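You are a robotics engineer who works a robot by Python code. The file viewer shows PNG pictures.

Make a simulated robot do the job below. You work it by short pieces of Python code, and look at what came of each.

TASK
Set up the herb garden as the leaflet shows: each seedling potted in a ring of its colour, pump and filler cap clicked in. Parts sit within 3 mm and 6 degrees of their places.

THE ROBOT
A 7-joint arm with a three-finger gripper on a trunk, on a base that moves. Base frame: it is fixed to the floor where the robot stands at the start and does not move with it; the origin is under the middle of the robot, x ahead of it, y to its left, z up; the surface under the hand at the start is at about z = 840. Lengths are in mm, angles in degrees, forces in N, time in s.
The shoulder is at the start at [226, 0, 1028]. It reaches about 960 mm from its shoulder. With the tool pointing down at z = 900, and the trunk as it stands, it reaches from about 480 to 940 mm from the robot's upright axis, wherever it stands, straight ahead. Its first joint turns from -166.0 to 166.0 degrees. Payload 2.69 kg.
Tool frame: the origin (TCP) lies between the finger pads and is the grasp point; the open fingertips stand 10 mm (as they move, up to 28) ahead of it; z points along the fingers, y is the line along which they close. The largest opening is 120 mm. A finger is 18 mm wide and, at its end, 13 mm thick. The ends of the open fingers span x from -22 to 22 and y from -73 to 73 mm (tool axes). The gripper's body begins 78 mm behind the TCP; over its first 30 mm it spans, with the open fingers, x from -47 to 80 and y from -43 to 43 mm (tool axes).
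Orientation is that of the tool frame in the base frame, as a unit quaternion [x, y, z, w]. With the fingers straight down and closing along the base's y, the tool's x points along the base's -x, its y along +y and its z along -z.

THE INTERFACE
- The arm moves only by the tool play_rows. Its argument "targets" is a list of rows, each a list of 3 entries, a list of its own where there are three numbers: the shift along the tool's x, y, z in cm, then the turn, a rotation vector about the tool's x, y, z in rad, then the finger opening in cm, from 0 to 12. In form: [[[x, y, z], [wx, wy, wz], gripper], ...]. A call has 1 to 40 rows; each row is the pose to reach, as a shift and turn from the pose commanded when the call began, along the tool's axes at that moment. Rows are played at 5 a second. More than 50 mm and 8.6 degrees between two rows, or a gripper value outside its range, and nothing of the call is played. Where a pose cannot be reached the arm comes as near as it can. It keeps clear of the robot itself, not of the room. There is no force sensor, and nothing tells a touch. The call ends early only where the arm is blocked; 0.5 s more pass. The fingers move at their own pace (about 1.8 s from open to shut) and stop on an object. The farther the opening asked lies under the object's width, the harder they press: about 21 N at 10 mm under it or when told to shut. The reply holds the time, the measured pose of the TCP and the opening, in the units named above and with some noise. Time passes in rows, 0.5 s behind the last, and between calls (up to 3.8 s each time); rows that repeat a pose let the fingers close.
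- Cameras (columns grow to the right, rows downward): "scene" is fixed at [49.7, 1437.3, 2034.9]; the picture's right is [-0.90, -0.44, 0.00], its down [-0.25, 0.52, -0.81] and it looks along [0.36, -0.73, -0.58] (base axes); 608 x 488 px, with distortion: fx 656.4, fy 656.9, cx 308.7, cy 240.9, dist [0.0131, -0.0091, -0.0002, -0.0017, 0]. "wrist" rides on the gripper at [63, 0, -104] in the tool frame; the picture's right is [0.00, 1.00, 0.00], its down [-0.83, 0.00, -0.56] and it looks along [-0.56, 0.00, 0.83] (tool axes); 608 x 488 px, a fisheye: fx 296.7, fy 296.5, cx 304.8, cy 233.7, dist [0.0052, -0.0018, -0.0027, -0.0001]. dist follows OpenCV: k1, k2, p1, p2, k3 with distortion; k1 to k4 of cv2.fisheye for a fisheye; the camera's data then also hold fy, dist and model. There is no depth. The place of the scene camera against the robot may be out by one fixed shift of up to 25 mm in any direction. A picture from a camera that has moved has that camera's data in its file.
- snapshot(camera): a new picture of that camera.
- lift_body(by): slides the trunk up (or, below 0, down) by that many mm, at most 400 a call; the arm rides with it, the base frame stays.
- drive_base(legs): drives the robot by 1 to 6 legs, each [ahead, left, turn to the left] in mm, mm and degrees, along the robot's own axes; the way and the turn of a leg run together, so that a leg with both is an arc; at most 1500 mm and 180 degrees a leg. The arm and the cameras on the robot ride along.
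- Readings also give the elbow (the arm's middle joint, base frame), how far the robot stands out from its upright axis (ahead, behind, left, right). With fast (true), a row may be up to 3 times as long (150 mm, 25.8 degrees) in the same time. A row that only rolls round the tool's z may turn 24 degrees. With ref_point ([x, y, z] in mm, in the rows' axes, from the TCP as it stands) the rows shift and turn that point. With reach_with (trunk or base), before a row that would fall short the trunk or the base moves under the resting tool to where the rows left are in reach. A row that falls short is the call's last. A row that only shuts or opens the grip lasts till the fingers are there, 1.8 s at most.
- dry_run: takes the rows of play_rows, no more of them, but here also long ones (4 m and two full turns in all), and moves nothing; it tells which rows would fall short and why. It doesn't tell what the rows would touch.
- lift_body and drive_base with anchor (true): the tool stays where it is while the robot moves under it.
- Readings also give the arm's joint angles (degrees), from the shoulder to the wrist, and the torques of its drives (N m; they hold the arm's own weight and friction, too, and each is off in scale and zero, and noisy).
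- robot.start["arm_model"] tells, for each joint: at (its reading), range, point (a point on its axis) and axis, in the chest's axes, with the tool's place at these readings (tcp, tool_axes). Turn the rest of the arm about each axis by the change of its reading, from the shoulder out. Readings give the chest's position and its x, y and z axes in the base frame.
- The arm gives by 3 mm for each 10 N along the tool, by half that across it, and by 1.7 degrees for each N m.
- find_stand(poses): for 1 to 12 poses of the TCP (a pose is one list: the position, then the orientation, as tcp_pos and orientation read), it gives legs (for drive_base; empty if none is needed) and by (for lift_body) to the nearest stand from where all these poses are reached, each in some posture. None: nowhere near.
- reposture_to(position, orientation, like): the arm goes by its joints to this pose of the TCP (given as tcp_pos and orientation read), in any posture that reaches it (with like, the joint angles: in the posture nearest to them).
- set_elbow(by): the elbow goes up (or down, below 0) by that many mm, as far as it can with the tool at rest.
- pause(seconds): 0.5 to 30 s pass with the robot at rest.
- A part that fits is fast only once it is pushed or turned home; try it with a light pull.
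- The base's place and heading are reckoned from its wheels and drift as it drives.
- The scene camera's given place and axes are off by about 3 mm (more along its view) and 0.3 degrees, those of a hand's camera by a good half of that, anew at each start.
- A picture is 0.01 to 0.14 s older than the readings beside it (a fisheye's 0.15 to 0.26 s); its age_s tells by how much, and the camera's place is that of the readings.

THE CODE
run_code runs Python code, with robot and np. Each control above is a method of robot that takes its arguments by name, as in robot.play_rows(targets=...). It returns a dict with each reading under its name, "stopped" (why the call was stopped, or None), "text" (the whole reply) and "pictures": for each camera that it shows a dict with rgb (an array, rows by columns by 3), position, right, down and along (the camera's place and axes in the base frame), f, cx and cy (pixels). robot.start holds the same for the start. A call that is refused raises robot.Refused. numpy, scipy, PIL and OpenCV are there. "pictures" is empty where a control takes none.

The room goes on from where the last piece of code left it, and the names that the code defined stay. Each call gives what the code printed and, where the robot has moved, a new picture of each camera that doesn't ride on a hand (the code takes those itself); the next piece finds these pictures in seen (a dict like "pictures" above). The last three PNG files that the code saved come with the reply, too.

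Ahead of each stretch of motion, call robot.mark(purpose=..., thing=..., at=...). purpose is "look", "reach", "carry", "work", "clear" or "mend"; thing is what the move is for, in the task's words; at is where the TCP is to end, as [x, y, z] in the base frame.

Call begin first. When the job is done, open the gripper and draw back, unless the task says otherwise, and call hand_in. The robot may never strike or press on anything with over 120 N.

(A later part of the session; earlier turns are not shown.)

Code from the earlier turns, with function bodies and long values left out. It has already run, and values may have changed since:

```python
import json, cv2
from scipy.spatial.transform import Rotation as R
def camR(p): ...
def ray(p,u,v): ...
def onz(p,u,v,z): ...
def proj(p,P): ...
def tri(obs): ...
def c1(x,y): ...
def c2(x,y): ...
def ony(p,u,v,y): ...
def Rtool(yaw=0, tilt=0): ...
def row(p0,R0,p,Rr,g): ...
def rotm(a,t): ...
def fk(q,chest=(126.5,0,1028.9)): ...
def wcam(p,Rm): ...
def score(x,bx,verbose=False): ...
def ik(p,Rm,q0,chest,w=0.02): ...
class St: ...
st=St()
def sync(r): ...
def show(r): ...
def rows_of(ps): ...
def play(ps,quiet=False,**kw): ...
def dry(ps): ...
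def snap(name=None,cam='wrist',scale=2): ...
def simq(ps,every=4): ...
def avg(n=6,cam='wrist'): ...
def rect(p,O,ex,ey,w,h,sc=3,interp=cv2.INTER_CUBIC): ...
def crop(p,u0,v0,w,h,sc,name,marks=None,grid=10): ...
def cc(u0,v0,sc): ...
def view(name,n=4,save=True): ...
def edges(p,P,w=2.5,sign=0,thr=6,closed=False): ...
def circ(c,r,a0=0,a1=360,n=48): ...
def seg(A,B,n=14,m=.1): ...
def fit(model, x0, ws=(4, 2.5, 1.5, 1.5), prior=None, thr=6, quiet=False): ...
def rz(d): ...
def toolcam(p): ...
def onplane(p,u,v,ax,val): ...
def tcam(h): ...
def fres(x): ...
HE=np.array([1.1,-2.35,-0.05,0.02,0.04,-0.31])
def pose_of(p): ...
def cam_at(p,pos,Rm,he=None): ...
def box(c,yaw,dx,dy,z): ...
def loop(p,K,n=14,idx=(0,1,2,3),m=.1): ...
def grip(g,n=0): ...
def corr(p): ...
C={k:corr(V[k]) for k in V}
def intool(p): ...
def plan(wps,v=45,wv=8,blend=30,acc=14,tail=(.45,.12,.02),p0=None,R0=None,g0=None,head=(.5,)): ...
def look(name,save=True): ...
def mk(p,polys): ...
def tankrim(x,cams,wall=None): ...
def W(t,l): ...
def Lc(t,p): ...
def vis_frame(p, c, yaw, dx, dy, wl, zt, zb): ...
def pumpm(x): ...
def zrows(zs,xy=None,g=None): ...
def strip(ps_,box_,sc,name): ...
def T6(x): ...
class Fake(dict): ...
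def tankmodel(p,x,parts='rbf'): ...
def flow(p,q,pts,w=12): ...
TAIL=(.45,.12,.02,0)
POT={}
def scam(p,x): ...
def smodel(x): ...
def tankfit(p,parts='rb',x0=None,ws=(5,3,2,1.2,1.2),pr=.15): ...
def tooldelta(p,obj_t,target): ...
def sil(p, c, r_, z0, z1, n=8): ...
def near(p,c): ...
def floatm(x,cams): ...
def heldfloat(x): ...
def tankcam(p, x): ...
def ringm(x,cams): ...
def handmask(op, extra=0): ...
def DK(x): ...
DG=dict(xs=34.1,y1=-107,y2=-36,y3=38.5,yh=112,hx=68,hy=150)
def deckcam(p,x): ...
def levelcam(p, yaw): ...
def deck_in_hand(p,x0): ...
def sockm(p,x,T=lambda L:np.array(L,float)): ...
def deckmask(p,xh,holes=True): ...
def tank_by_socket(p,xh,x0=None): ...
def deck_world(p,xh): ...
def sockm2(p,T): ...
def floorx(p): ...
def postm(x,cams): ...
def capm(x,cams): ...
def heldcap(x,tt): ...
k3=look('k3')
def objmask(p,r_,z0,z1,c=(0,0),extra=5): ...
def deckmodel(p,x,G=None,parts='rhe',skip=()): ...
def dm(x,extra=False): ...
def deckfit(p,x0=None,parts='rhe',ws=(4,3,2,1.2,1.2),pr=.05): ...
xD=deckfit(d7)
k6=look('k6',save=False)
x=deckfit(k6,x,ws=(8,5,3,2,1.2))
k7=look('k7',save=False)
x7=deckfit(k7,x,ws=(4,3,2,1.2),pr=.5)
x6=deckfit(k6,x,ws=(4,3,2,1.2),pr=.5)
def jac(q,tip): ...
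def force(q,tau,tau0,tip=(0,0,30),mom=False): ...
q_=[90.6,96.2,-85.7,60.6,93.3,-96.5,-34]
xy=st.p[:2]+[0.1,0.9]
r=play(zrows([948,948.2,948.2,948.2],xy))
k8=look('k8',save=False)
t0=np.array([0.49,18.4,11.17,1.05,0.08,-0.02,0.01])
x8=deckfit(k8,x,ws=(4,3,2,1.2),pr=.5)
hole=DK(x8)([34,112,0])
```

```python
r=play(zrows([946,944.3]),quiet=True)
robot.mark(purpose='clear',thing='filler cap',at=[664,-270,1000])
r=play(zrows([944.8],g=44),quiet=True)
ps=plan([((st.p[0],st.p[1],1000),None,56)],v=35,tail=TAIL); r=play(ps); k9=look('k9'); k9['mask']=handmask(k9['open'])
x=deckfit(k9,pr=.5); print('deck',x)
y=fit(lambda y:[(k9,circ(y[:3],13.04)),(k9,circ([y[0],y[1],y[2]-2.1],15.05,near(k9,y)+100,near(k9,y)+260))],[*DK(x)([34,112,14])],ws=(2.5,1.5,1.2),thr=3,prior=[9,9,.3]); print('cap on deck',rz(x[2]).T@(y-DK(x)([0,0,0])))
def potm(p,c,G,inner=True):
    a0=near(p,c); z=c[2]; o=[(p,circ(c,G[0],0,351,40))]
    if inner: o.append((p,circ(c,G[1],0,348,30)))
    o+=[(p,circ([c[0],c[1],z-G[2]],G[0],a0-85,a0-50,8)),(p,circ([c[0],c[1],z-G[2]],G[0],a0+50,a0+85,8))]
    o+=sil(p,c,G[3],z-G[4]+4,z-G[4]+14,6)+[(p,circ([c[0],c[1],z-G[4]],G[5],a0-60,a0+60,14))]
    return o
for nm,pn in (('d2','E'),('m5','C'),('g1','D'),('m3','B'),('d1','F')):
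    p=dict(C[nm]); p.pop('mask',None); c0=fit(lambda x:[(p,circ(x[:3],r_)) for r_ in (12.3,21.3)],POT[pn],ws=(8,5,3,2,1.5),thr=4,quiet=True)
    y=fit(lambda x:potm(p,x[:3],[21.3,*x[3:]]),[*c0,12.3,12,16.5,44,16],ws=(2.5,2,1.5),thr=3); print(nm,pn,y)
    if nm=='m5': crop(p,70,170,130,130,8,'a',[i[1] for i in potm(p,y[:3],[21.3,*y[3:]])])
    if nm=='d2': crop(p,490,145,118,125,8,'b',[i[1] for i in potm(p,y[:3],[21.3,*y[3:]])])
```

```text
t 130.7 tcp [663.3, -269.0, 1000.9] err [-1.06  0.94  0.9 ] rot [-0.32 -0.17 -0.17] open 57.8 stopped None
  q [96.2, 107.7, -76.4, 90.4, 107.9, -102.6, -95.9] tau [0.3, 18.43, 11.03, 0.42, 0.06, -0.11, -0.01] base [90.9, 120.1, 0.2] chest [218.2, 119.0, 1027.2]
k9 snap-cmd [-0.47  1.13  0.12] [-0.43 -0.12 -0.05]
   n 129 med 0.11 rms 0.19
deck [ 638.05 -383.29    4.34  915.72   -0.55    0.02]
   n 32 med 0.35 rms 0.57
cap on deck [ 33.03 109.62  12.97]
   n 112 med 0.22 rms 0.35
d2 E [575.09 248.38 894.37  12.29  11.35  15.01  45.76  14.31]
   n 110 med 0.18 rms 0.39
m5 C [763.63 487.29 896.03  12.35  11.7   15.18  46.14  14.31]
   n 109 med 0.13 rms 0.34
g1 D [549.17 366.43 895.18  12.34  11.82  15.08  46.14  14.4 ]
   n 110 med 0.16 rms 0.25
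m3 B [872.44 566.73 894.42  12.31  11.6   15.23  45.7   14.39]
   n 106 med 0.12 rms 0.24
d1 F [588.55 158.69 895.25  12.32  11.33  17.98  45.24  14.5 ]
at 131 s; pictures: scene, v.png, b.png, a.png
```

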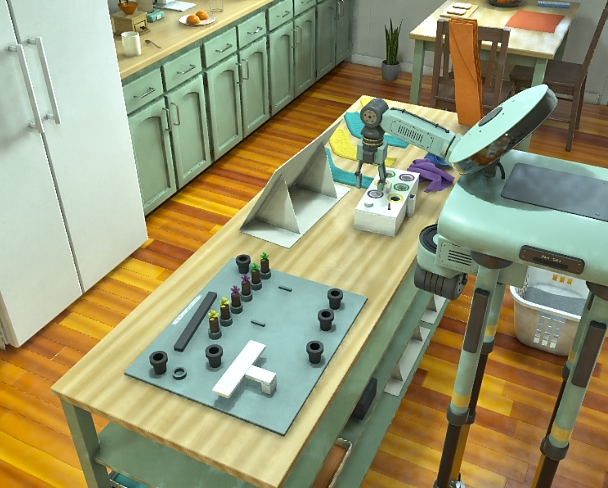

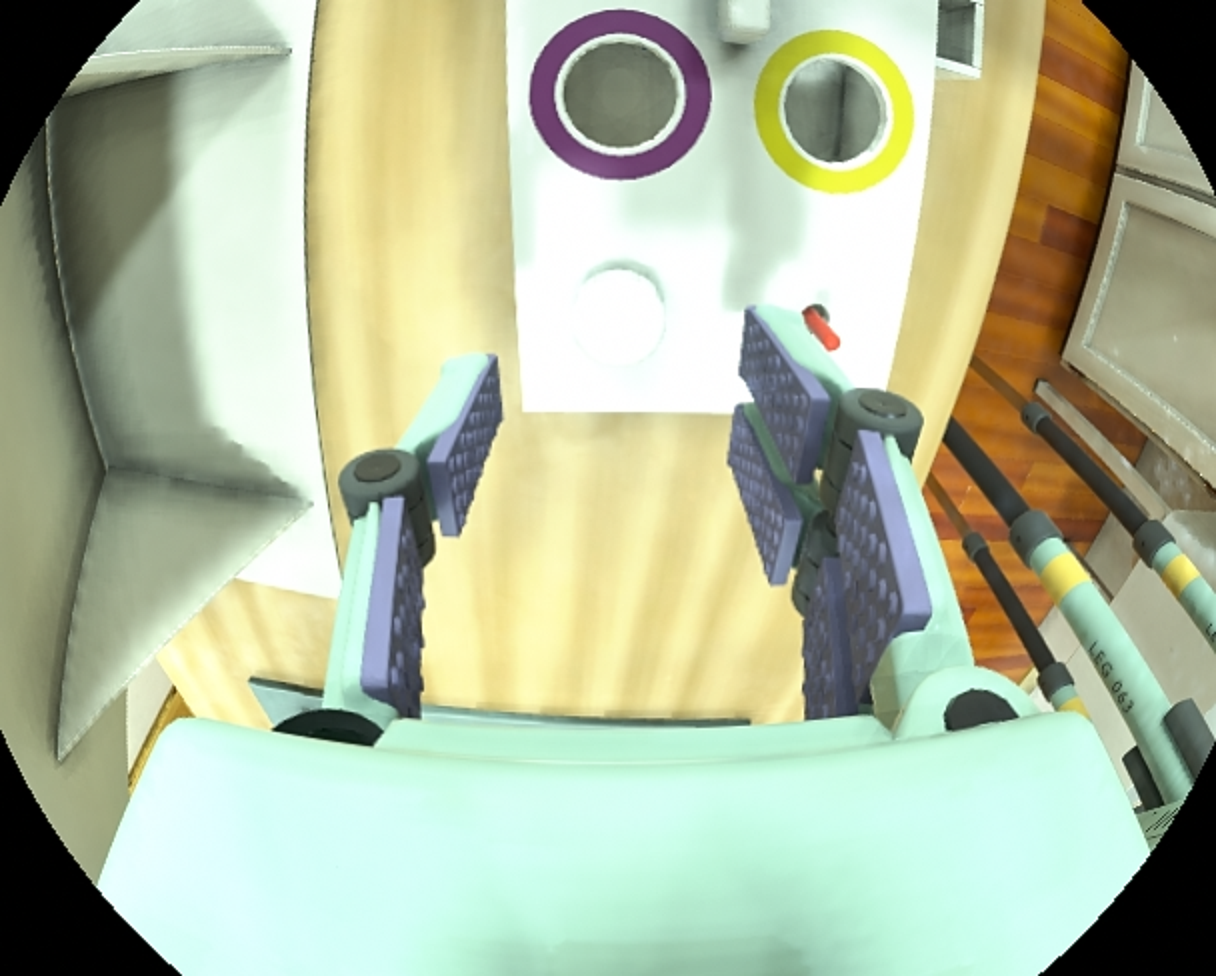

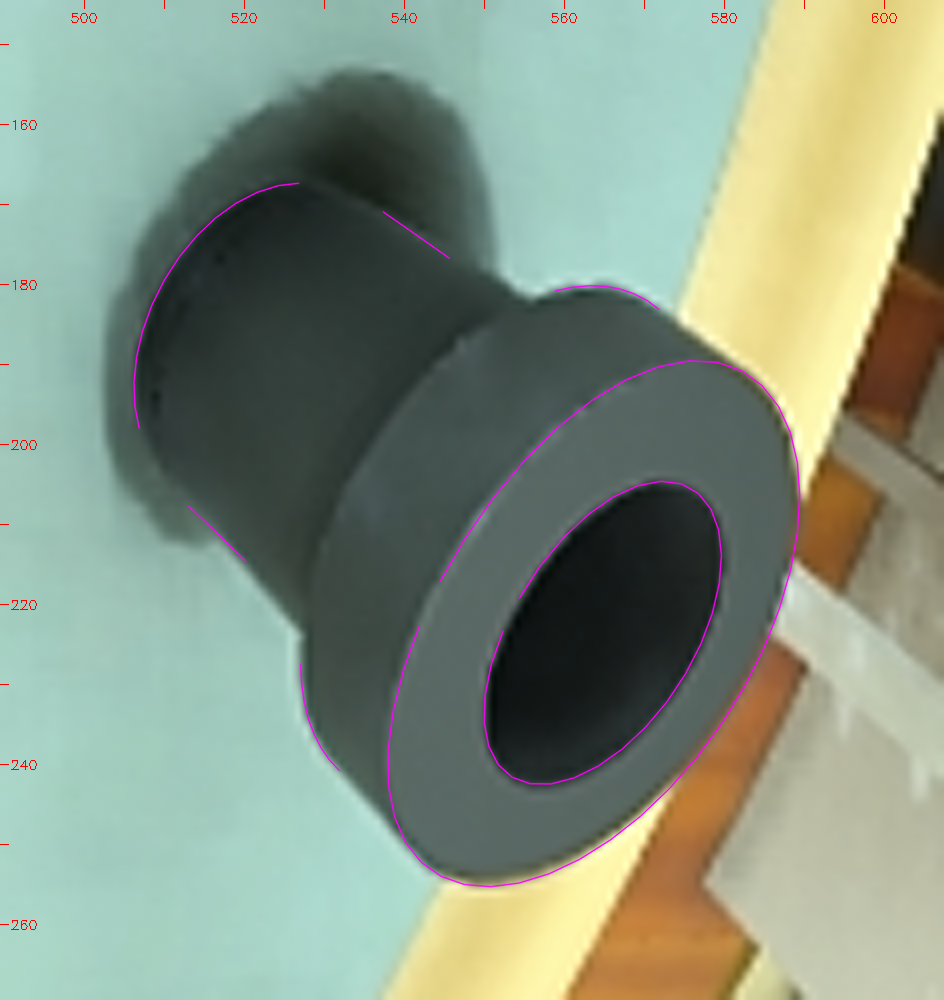

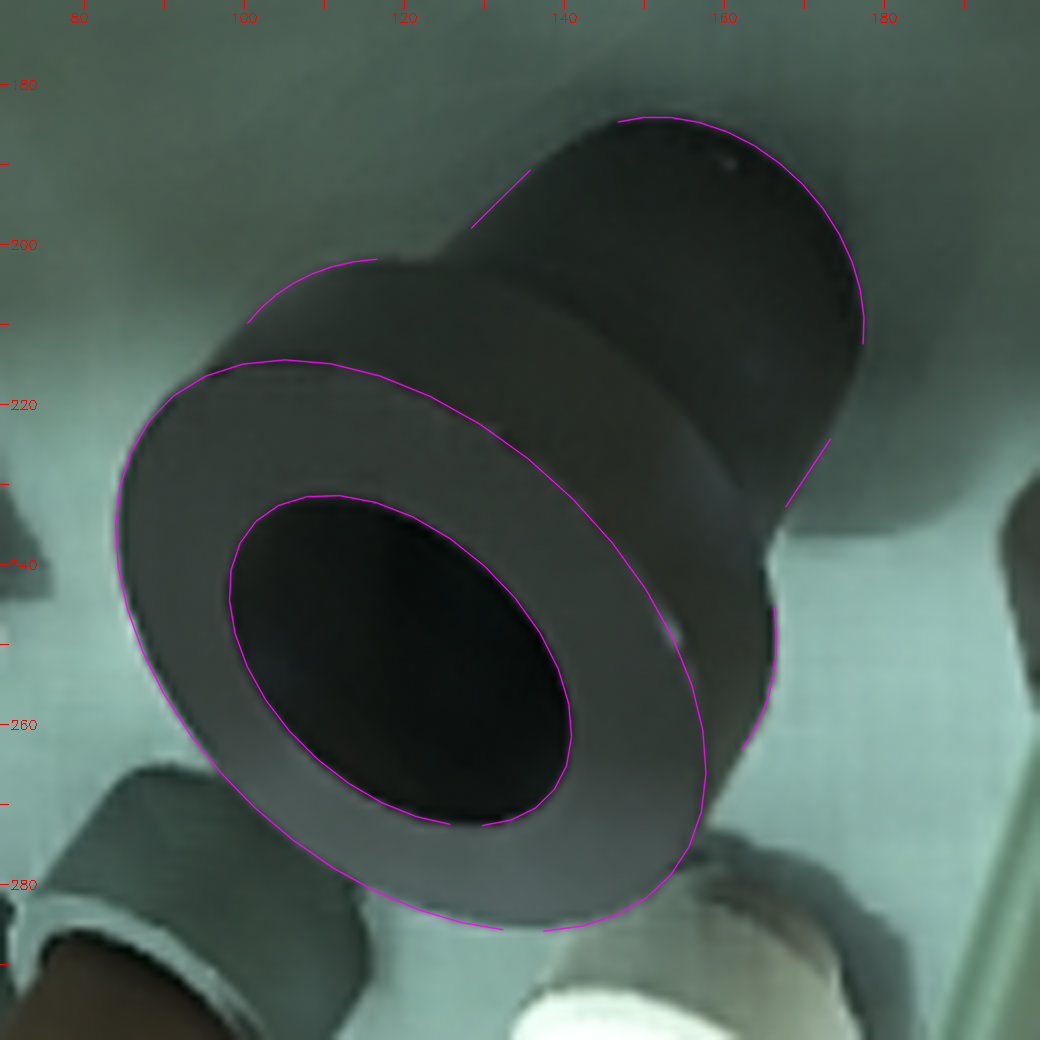

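```python
def Rl(yaw,tilt=0): return R.from_euler('z',yaw,degrees=True)*Rtool(0,tilt)
PG=[21.3,12.32,11.7,15.1,46,14.4]
def potfit(p,c0,ws=(7,4,2.5,1.5,1.2)):
    c=fit(lambda x:[(p,circ(x[:3],12.32,0,348,30))],c0,ws=ws,thr=4,prior=[99,99,1],quiet=True)
    return fit(lambda x:[(p,circ(x[:3],21.3,0,351,40)),(p,circ(x[:3],12.32,0,348,30))],c,ws=(2.5,1.5,1.2),thr=3)
def tipz(op): return -35.4+np.sqrt(63.6**2-(op/2-15.2)**2)
def tcp_for(point,Rr,tool_pt): return np.array(point,float)-Rr.apply(tool_pt)
RING={n+str(i):np.array([sx*34,yy,0.]) for n,sx in(('n',-1),('f',1)) for i,yy in((1,-105),(2,-35),(3,40))}
robot.mark(purpose='reach',thing='pot',at=[868,563,915])
RB=Rl(39,9); gB=tcp_for(POT['B']+[0,0,-8],RB,[0,0,27.9]); print(gB)
ps=plan([((720,100,1010),Rl(70,3),58),((gB[0]-12,gB[1]-45,990),RB,58),((gB[0],gB[1],gB[2]+32),RB,58)],tail=TAIL); print(len(ps),dry(ps)); simq(ps,8)
```

```text
[868.11 563.75 915.06]
27 every row is in reach
0 [ 665.38 -263.21 1000.18] [  95.87  107.78  -76.39   90.51  108.43 -102.78  -94.99] 0.0
8 [ 710.05   33.82 1008.21] [ 79.48 119.83 -73.82 113.3  124.91 -89.39 -35.74] 0.0
16 [807.43 368.98 997.15] [ 22.95 123.37 -92.73  89.45 121.27 -81.5   15.18] 0.0
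24 [868.06 563.56 947.24] [ -15.64  111.11 -106.65   47.51  113.2   -84.28   21.74] 0.0
26 [868.11 563.75 947.06] [ -15.68  111.08 -106.67   47.45  113.19  -84.28   21.73] 0.0
at 131 s; pictures: scene
```

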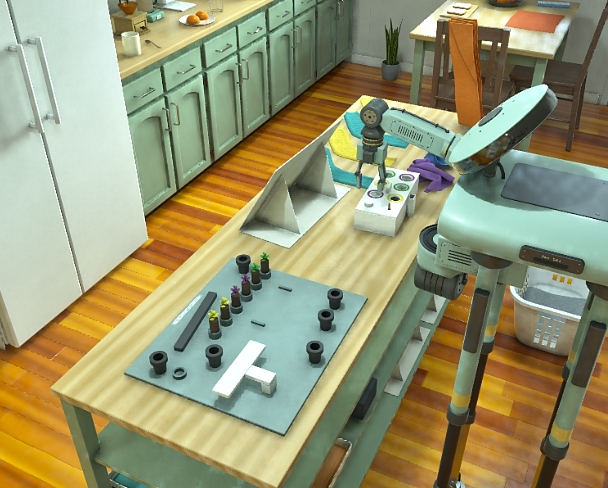

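```python
r=play(ps); p1=look('p1'); p1['mask']=handmask(p1['open'])
c=potfit(p1,POT['B']); print(c, p1['tR'].T@(c-p1['tp']))
crop(p1,230,100,160,140,6,'a',[circ(c,21.3),circ(c,12.32)])
```

```text
t 136.2 tcp [868.3, 565.2, 944.2] err [ 0.19  1.45 -2.86] rot [-0.06  0.1   0.02] open 58.4 stopped None
  q [-15.1, 104.2, -90.9, 47.0, 97.5, -90.8, 23.5] tau [1.0, 25.19, 8.61, 1.71, 0.02, 0.34, 0.03] base [90.9, 120.1, 0.2] chest [218.2, 119.0, 1027.6]
p1 snap-cmd [-1.6   0.98 -1.38] [-0.03  0.11  0.01]
   n 69 med 0.22 rms 0.36
[871.41 564.97 894.51] [ 4.   -2.95 51.16]
at 136 s; pictures: scene, v.png, a.png
```

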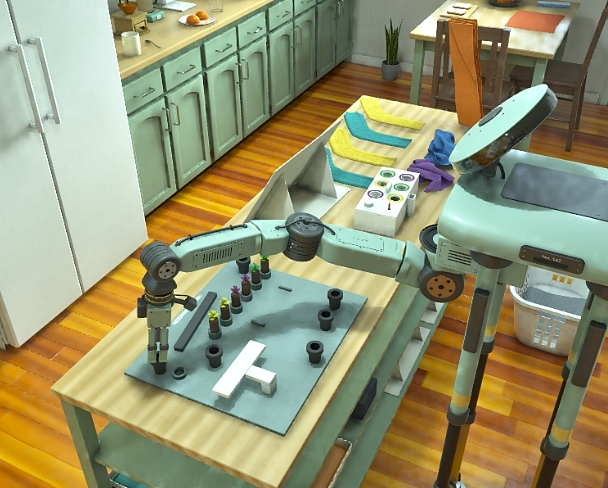

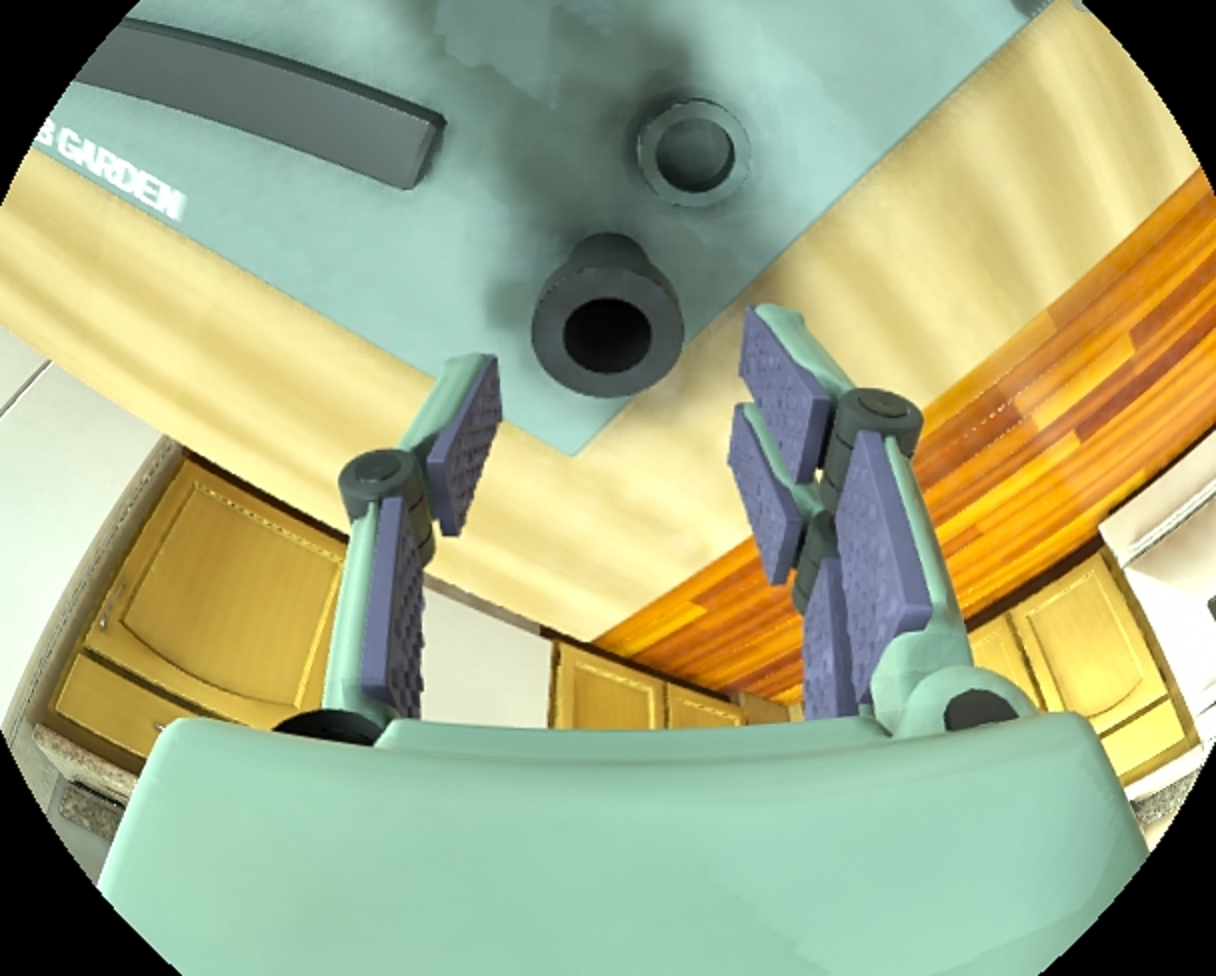

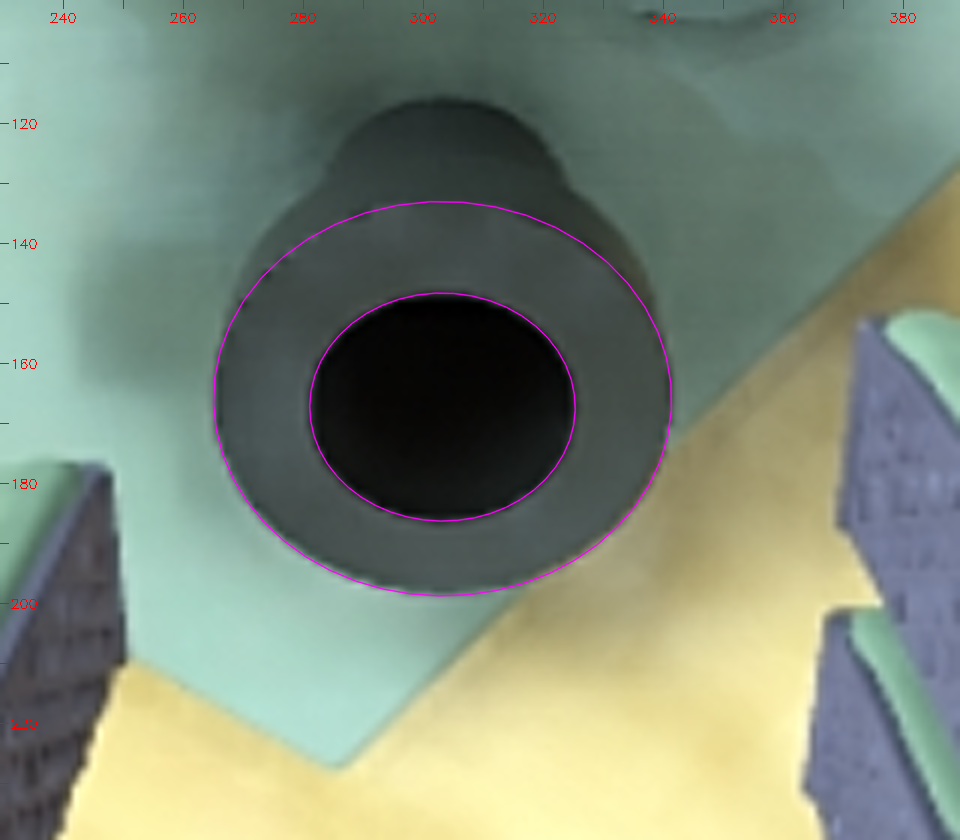

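```python
def heldpot(p,tilt,x0=None):
    q=cam_at(p,np.zeros(3),Rl(0,tilt).as_matrix()); q['mask']=handmask(p['open'],-3)
    def md(x):
        T=lambda L:np.array(L,float)@R.from_rotvec(np.radians([x[3],x[4],0])).as_matrix().T+x[:3]
        return [(q,T(circ([0,0,0],12.32,0,348,30))),(q,T(circ([0,0,0],21.3,-60,60,16))),(q,T(circ([0,0,0],21.3,130,230,14))),(q,T(circ([0,0,-46],14.4,135,225,14))),(q,T(circ([0,0,-11.7],21.3,115,140,5))),(q,T(circ([0,0,-11.7],21.3,220,245,5)))]
    if x0 is None: x0=np.r_[Rl(0,tilt).apply([0,0,27.9])+[0,0,8],0,0]
    x=fit(md,x0,ws=(5,3,2,1.2,1.2),thr=3,prior=[99,99,99,1,1])
    M=Rl(0,tilt).inv(); ax=R.from_rotvec(np.radians([x[3],x[4],0])).apply([0,0,1])
    return x,M.apply(x[:3]),M.apply(ax),q,md(x)
def descend_grip(p,c,depth,open0,gclose,tipc=27.9,v=24):
    tgt=st.p+tooldelta(p,[0,0,tipc],np.array(c)-[0,0,depth])
    ps=plan([((tgt[0],tgt[1],tgt[2]+.55*(st.p[2]-tgt[2])),None,None),(tgt,None,open0)],v=v,acc=10,blend=8,tail=(.4,.1)); play(ps,quiet=True)
    return grip(gclose,1)
r=descend_grip(p1,c,8,52,28); p2=look('p2',save=False)
xh,top_t,ax_t,q,md=heldpot(p2,9); print(xh,top_t,ax_t)
crop(q,230,110,160,150,6,'a',[i[1] for i in md])
```

```text
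t 138.8 tcp [869.4, 560.9, 915.2] err [-0.27 -0.35 -0.26] rot [-0.06  0.1   0.02] open 42.4 stopped None
  q [-13.2, 102.4, -92.9, 50.7, 97.7, -87.5, 24.9] tau [0.53, 25.22, 9.05, 1.25, -0.03, 0.24, 0.0] base [90.9, 120.1, 0.2] chest [218.7, 118.7, 1028.8]
p2 snap-cmd [-0.13 -0.67 -0.43] [-0.07  0.13 -0.08]
   n 88 med 0.18 rms 0.3
[  5.31  -0.06 -19.71  -0.04   0.26] [-2.16 -0.06 20.3 ] [-0.16  0.   -0.99]
at 139 s; pictures: scene, a.png
```

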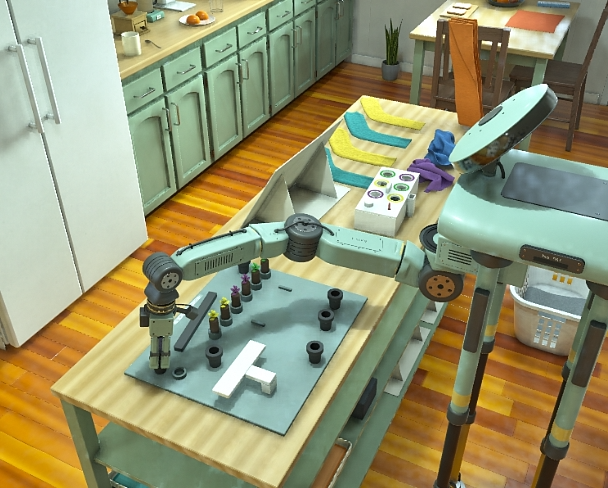

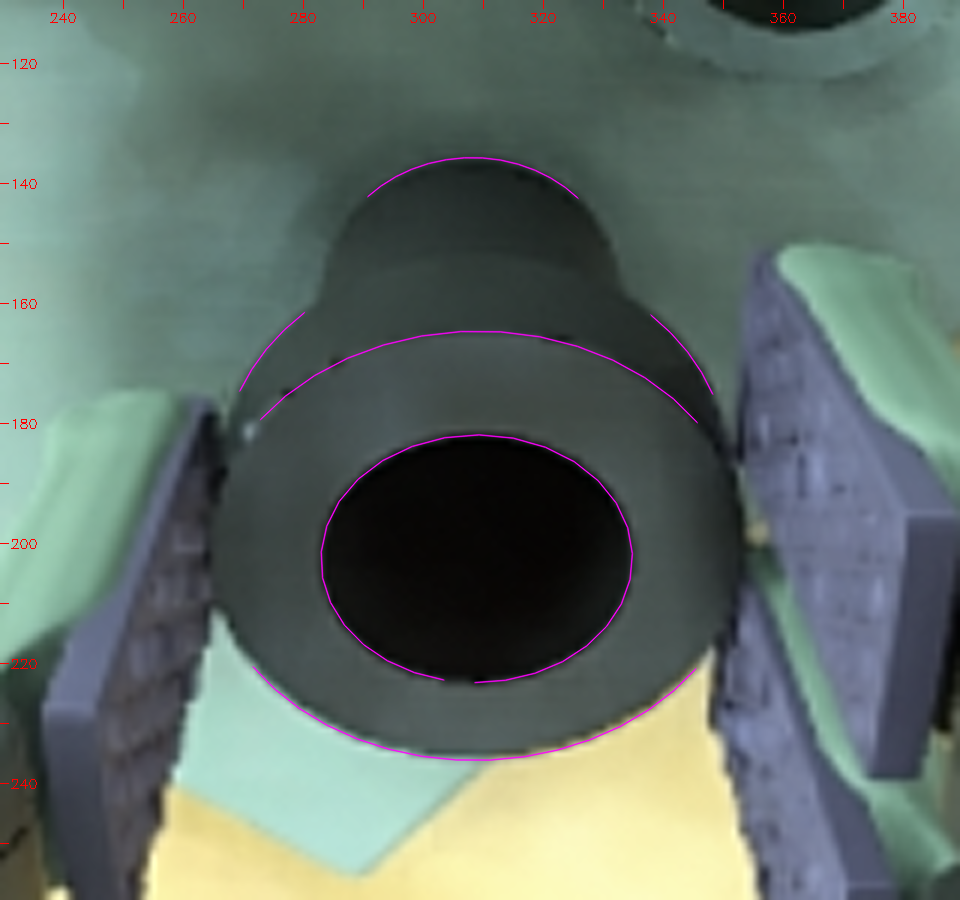

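```python
hole=DK(xD)(RING['f1']); RP=Rl(-57,9)
bot_t=top_t-46*ax_t
hv=tcp_for(hole+[0,0,9],RP,bot_t); print(hole,hv)
robot.mark(purpose='carry',thing='pot',at=[float(a) for a in hv-[0,0,42]])
ps=plan([((st.p[0]-3,st.p[1]-3,975),None,None),((800,440,1025),Rl(30,9),None),((700,0,1030),Rl(-12,9),None),((hv[0]-8,hv[1]+40,1018),RP,None),(hv,RP,None)],tail=TAIL); print(len(ps),dry(ps))
r=play(ps); p3=look('p3')
xh,top_t,ax_t,q,md=heldpot(p3,9,xh); print(xh)
def potmask(p,top_t,ax_t):
    m=np.zeros((488,608),np.uint8); e1=np.cross([0,1,0],ax_t); e1/=np.linalg.norm(e1); e2=np.cross(ax_t,e1); t=np.linspace(0,6.28,30)[:,None]
    ring=lambda r_,d:top_t-d*ax_t+r_*(np.cos(t)*e1+np.sin(t)*e2)
    for P in (np.r_[ring(21.5,0),ring(21.5,12)],np.r_[ring(17,12),ring(14.5,46)]): cv2.fillConvexPoly(m,cv2.convexHull(np.round(proj(tcam(HE),P)).astype(np.int32)),1)
    return (cv2.dilate(m,np.ones((7,7),np.uint8))>0)|handmask(p['open'])
p3['mask']=potmask(p3,top_t,ax_t); x=deckfit(p3); print(x)
crop(p3,60,0,500,330,2,'a',[i[1] for i in deckmodel(p3,x)])
print('to go',tooldelta(p3,top_t-11.7*ax_t,DK(x)(RING['f1'])))
```

```text
[ 679.41 -485.45  915.38] [ 676.71 -481.12  990.09]
33 every row is in reach
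t 145.5 tcp [676.9, -479.8, 990.3] err [0.19 1.32 0.21] rot [ 0.24 -0.14 -0.02] open 42.4 stopped None
  q [83.7, 103.5, -79.8, 47.7, 90.1, -98.1, 21.9] tau [0.74, 25.0, 8.67, 3.13, 0.03, 0.3, 0.06] base [90.9, 120.1, 0.2] chest [218.7, 118.6, 1028.5]
p3 snap-cmd [-0.17  1.18 -0.58] [ 0.18 -0.13 -0.01]
   n 87 med 0.17 rms 0.35
[  5.29   0.01 -19.76  -0.27  -0.  ]
   n 166 med 0.11 rms 0.19
[ 639.15 -384.51    4.24  913.87    0.04   -0.04]
to go [  1.36  -2.42 -44.21]
at 146 s; pictures: scene, v.png, a.png
```

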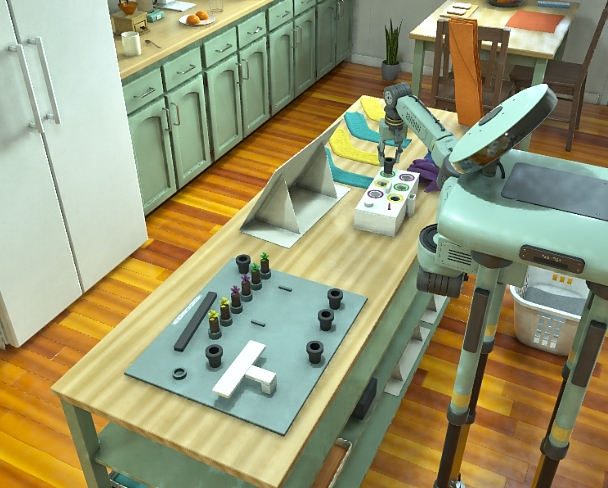

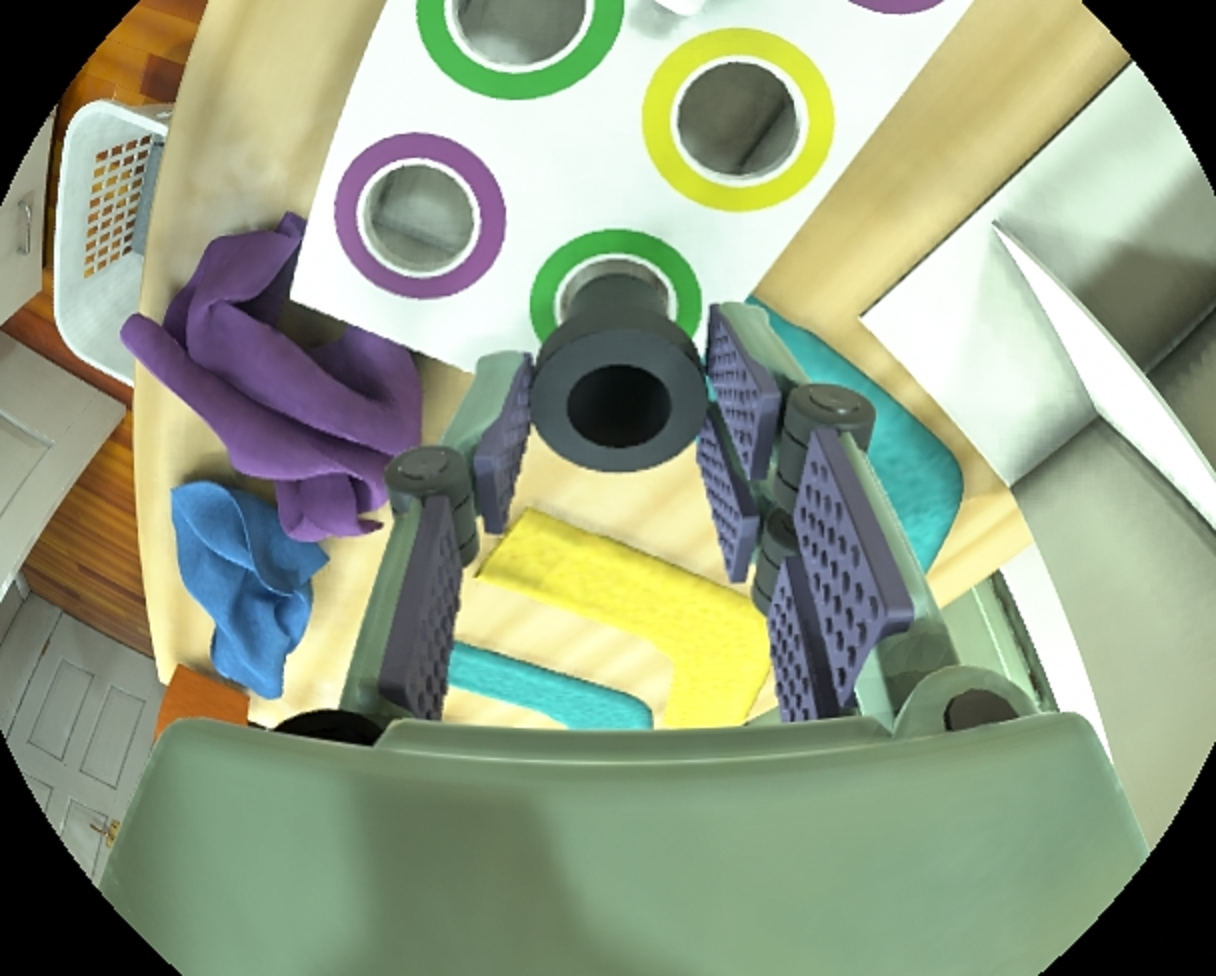

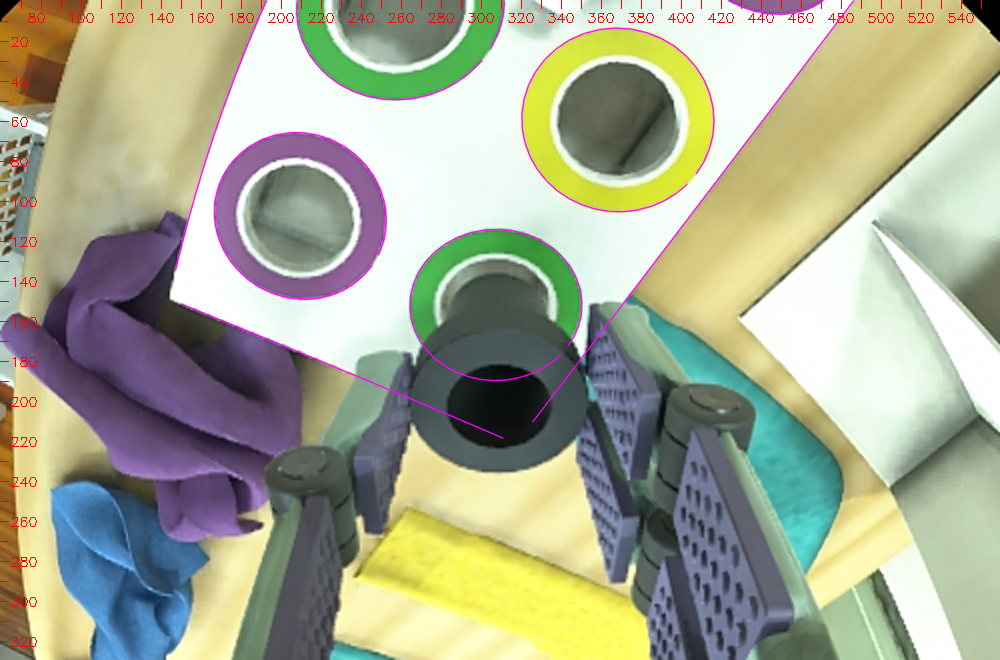

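```python
def lower_pot(p,x,ring,top_t,ax_t,gap=1.8):
    tgt=st.p+tooldelta(p,top_t-11.7*ax_t,DK(x)(RING[ring]))+[0,0,gap]
    ps=plan([((tgt[0],tgt[1],st.p[2]-9),None,None),(tgt,None,None)],v=16,acc=7,blend=5,tail=TAIL); return play(ps)
r=lower_pot(p3,x,'f1',top_t,ax_t); p4=look('p4',save=False)
xh,top_t,ax_t,q,md=heldpot(p4,9,xh); print(xh)
p4['mask']=potmask(p4,top_t,ax_t); x=deckfit(p4,x); print(x); print('to go',tooldelta(p4,top_t-11.7*ax_t,DK(x)(RING['f1'])))
crop(p4,160,40,300,220,4,'a',[i[1] for i in deckmodel(p4,x)])
```

```text
t 147.4 tcp [677.1, -481.0, 948.0] err [-0.96  2.54  0.32] rot [ 0.14 -0.09 -0.03] open 42.4 stopped None
  q [85.3, 99.6, -80.1, 51.6, 88.0, -95.5, 23.6] tau [0.55, 24.59, 9.3, 2.95, -0.06, 0.32, 0.02] base [90.9, 120.1, 0.2] chest [218.7, 118.6, 1028.5]
p4 snap-cmd [-2.09  2.33  1.35] [ 0.17 -0.14 -0.08]
   n 82 med 0.2 rms 0.42
[  5.28   0.04 -19.81  -0.48  -0.22]
Traceback (most recent call last):
  File "code97", line 7, in <module>
    p4['mask']=potmask(p4,top_t,ax_t); x=deckfit(p4,x); print(x); print('to go',tooldelta(p4,top_t-11.7*ax_t,DK(x)(RING['f1'])))
                                         ~~~~~~~^^^^^^
  File "code86", line 5, in deckfit
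    return fit(lambda x:deckmodel(p,x,parts=parts),x0,ws=ws,prior=[99,99,99,99,pr,pr])
  File "code17", line 39, in fit
    r=least_squares(f,x,loss='soft_l1',f_scale=.3); x=r.x
  File "code17", line 36, in f
    o=[((proj(it[0],it[1])-e)*n).sum(1)[ok] for it,(e,n,ok) in zip(model(x),E)]
         ~~~~~~~~~~~~~~~~~^~
ValueError: operands could not be broadcast together with shapes (20,2) (30,2)
at 147 s; pictures: scene
```

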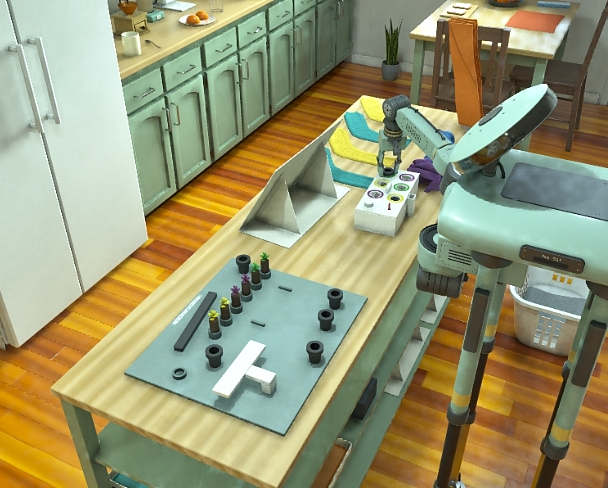

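```python
def deckmodel(p,x,G=None,parts='rhe',skip=()):
    G=G or DG; T=DK(x); o=[]; cam=rz(xD[2]).T@(np.array(p['position'])-[xD[0],xD[1],0]); q={'position':cam}
    if 'r' in parts:
        for sx in (-1,1):
            for k in ('y1','y2','y3'):
                o.append((p,T(circ([sx*G['xs'],G[k],G['rz']],G['ro'],0,351,n=40))))
    if 'h' in parts:
        c_=[-G['xh'],G['yh'],0]; a0=near(q,c_); o.append((p,T(circ(c_,G['rs'],a0-80,a0+80,n=12))))
    if 'e' in parts:
        K=box([0,0],0,2*G['hx'],2*G['hy'],0)
        for i in range(4):
            mid=(K[i]+K[(i+1)%4])/2
            if np.dot(cam[:2]-mid[:2],mid[:2])<0: o.append((p,T(seg(K[i],K[(i+1)%4],30 if i%2==0 else 20,.04))))
    return o
PLACED={}
def scene_mask(p,x=None):
    # what stands on the deck hides parts of the rings
    T=DK(xD if x is None else x); m=np.zeros((488,608),np.uint8)
    def hull(P):
        P=T(P); c_=(P-np.array(p['position']))@camR(p).T
        if (c_[:,2]>-20).all(): cv2.fillConvexPoly(m,cv2.convexHull(np.round(proj(p,P)).astype(np.int32)),1)
    hull(np.array(box([0,0],0,12,40,0)+box([0,0],0,12,40,18))); hull(np.r_[circ([34,112,0],15),circ([34,112,14],15)])
    for k,v in PLACED.items():
        hull(np.r_[circ(RING[k],21.5),circ(RING[k]+[0,0,12],21.5)])
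        if v=='seed': hull(np.r_[circ(RING[k]+[0,0,12],12),circ(RING[k]+[0,0,35],19),circ(RING[k]+[0,0,52],16)])
    return cv2.dilate(m,np.ones((5,5),np.uint8))>0
def deckfit(p,x0=None,parts='re',ws=(5,3,2,1.2,1.2),pr=.05):
    x0=np.array(xD if x0 is None else x0,float); x0[4:]=[-.1,-.03]
    p=dict(p); p['mask']=p.get('mask',False)|scene_mask(p)
    return fit(lambda x:deckmodel(p,x,parts=parts),x0,ws=ws,prior=[10,10,1,10,pr,pr])
xD=np.array([638.2,-383.6,4.25,914.6,-.1,-.03])
x=deckfit(p4); print(x); print('to go',tooldelta(p4,top_t-11.7*ax_t,DK(x)(RING['f1'])))
crop(p4,160,40,300,220,4,'a',[i[1] for i in deckmodel(p4,x)])
```

```text
n 153 med 0.18 rms 0.27
[ 637.   -383.55    4.18  915.42    0.1     0.03]
to go [-0.33 -0.19 -2.29]
at 147 s; pictures: a.png
```

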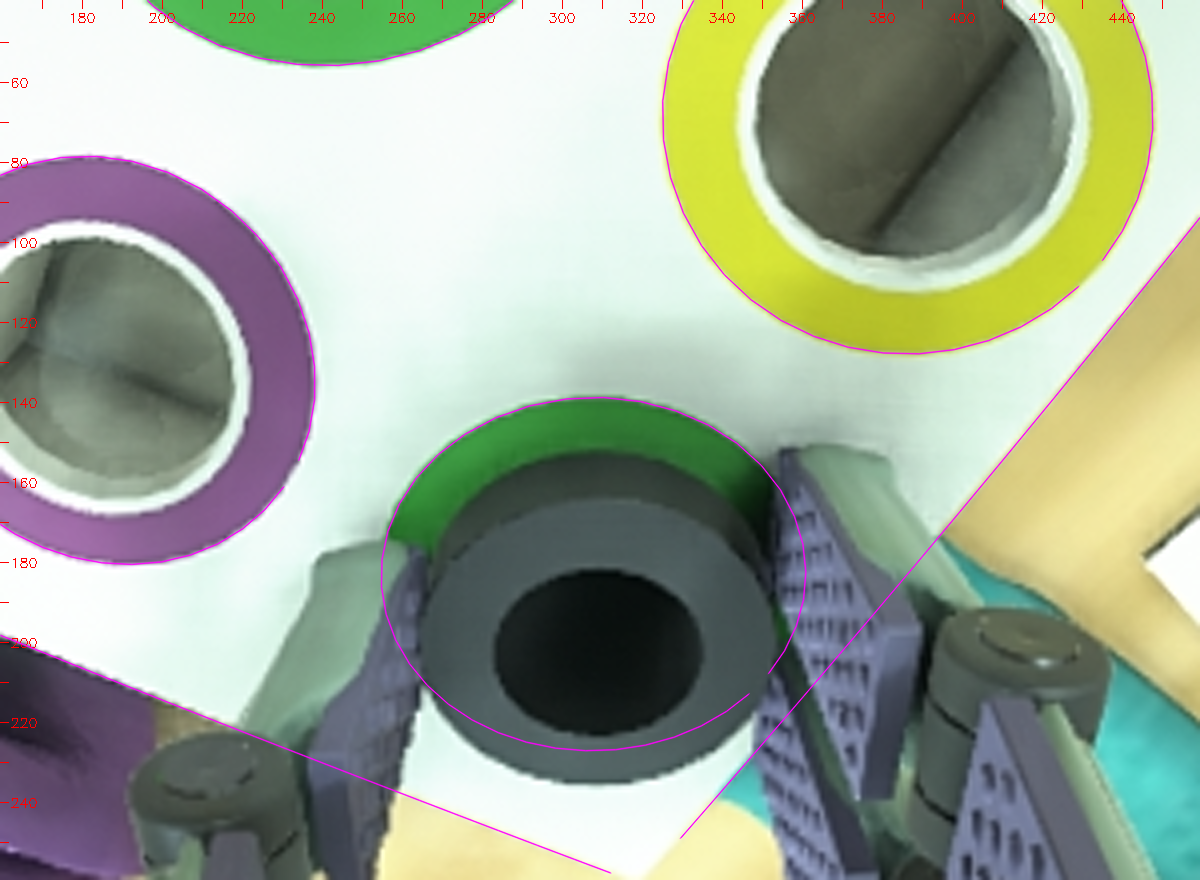

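```python
YW=4.25
def release(dz,gopen,thing):
    robot.mark(purpose='clear',thing=thing,at=[float(st.p[0]),float(st.p[1]),float(st.p[2]+60)])
    rows=(zrows([st.p[2]-dz]) if dz>.3 else [])+zrows([st.p[2]-dz],g=gopen)
    return play(rows,quiet=True)
def goto_pot(name,via=None):
    c=POT[name]; hv=np.array([c[0],c[1],895.3+19.5+32])
    robot.mark(purpose='reach',thing='pot',at=[float(c[0]),float(c[1]),915.])
    a=st.p.copy(); mid=np.array([max(650,min(700,(a[0]+hv[0])/2)),-60,1005])
    wps=[((a[0],a[1],a[2]+45),None,None),(mid,Rl(YW),58),((hv[0]-.1*(hv[0]-mid[0]),hv[1]-45,992),Rl(YW),58),(hv,Rl(YW),58)]
    ps=plan(wps,tail=TAIL); t_=dry(ps); assert t_=='every row is in reach',t_
    play(ps); p=look('p_'+name,save=False); p['mask']=handmask(p['open']); c2_=potfit(p,c); print('pot',name,c2_,'moved',c2_-c)
    crop(p,130,30,350,260,3,'a',[circ(c2_,21.3),circ(c2_,12.32)]); return p,c2_
release(1.3,54,'pot'); PLACED['f1']='pot'
p,c=goto_pot('C')
```

```text
t 154.7 tcp [763.4, 489.5, 945.9] err [-1.   0.5 -0.9] rot [-0.12  0.11 -0.12] open 58.5 stopped None
  q [1.2, 107.9, -88.3, 79.0, 107.2, -95.1, 74.5] tau [0.46, 20.08, 10.71, 0.4, 0.07, 0.07, 0.01] base [90.9, 120.1, 0.2] chest [218.4, 119.3, 1028.0]
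p_C snap-cmd [ 0.2  -0.03 -0.92] [-0.14  0.1  -0.07]
   n 70 med 0.15 rms 0.18
pot C [764.33 487.62 894.2 ] moved [-0.07 -1.38 -1.  ]
at 155 s; pictures: scene, a.png
```

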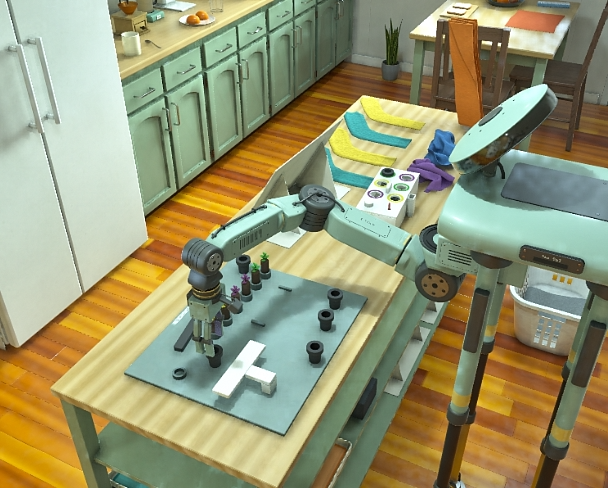

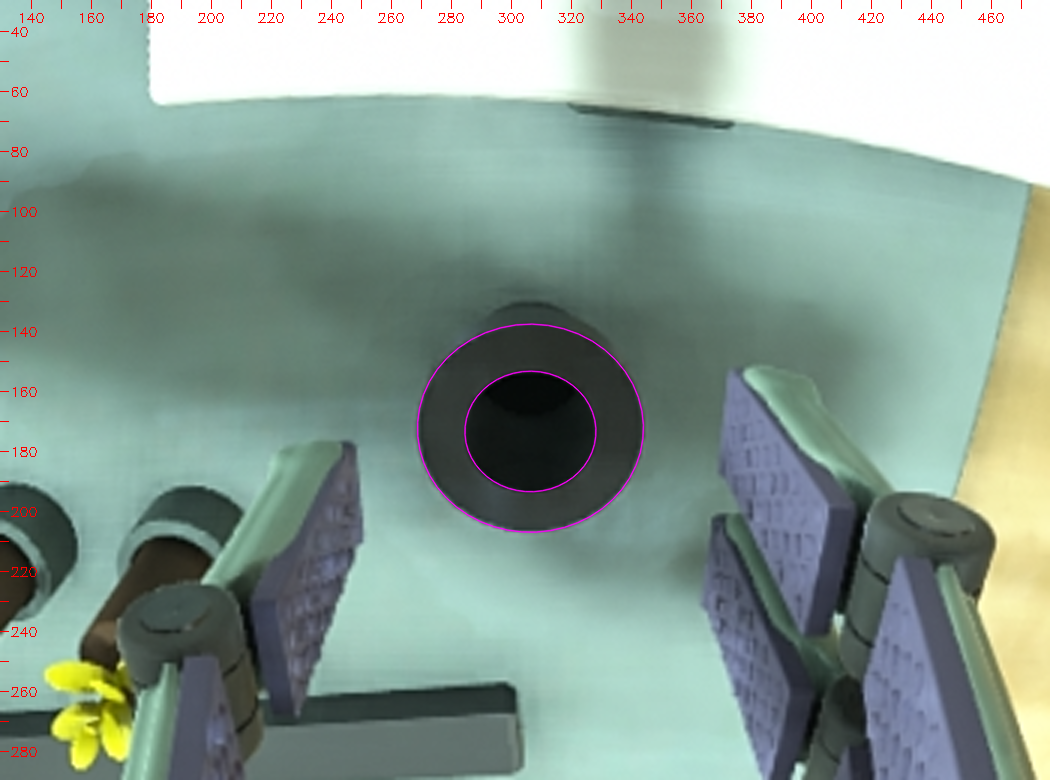

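```python
def pick_and_carry_pot(p,c,ring):
    r=descend_grip(p,c,8.5,52,28); assert 41<r['opening']<44,r['opening']
    pg=look('pg',save=False); xh,top_t,ax_t,q,md=heldpot(pg,0); print('in hand',xh)
    assert abs(xh[3])<2.5 and abs(xh[4])<2.5
    hole=DK(xD)(RING[ring]); hv=tcp_for(hole+[0,0,9],Rl(YW),top_t-46*ax_t)+[.7,-1.2,0]
    robot.mark(purpose='carry',thing='pot',at=[float(a) for a in hv-[0,0,42]])
    a=st.p.copy(); mid=np.array([max(650,min(700,(a[0]+hv[0])/2)),-60,1022])
    wps=[((a[0],a[1],985),None,None),((a[0]-.25*(a[0]-mid[0]),a[1]-.2*(a[1]-mid[1]),1020),None,None),(mid,None,None),((hv[0]+.1*(mid[0]-hv[0]),hv[1]+45,1015),None,None),(hv,None,None)]
    ps=plan(wps,tail=TAIL); t_=dry(ps); assert t_=='every row is in reach',t_
    play(ps); ph=look('ph_'+ring,save=False); xh,top_t,ax_t,q,md=heldpot(ph,0,xh); print('in hand',xh)
    ph['mask']=potmask(ph,top_t,ax_t); x=deckfit(ph); print('deck',x); print('to go',tooldelta(ph,top_t-11.7*ax_t,DK(x)(RING[ring])))
    crop(ph,60,0,500,330,2,'a',[i[1] for i in deckmodel(ph,x)]); return ph,x,top_t,ax_t,xh
ph,x,top_t,ax_t,xh=pick_and_carry_pot(p,c,'n1')
```

```text
t 157.6 tcp [763.0, 489.8, 915.2] err [-1.18  2.08  0.68] rot [-0.12  0.11 -0.01] open 42.3 stopped None
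  q [1.8, 105.7, -90.1, 81.4, 105.5, -92.3, 75.5] tau [0.61, 19.91, 10.47, 1.05, 0.13, -0.03, 0.01] base [90.9, 120.1, 0.2] chest [218.3, 117.9, 1029.8]
pg snap-cmd [-1.07  0.7  -1.34] [-0.22  0.09 -0.09]
   n 85 med 0.12 rms 0.31
in hand [  0.85  -0.06 -20.07  -0.04   0.03]
t 163.9 tcp [611.3, -490.1, 989.2] err [-0.65  1.9  -0.64] rot [-0.23  0.11 -0.01] open 42.3 stopped None
  q [84.3, 105.0, -83.7, 38.9, 94.6, -105.4, -48.4] tau [0.96, 25.52, 7.67, 2.85, 0.07, 0.04, 0.04] base [90.9, 120.1, 0.2] chest [218.4, 117.9, 1029.4]
ph_n1 snap-cmd [-0.97  2.46 -0.49] [-0.22  0.21  0.04]
   n 87 med 0.18 rms 0.38
in hand [  1.16  -0.02 -20.36  -0.03   0.25]
   n 153 med 0.1 rms 0.23
deck [ 636.91 -382.69    4.25  914.39   -0.14    0.31]
to go [ -1.18  -0.31 -42.46]
at 164 s; pictures: scene, a.png
```

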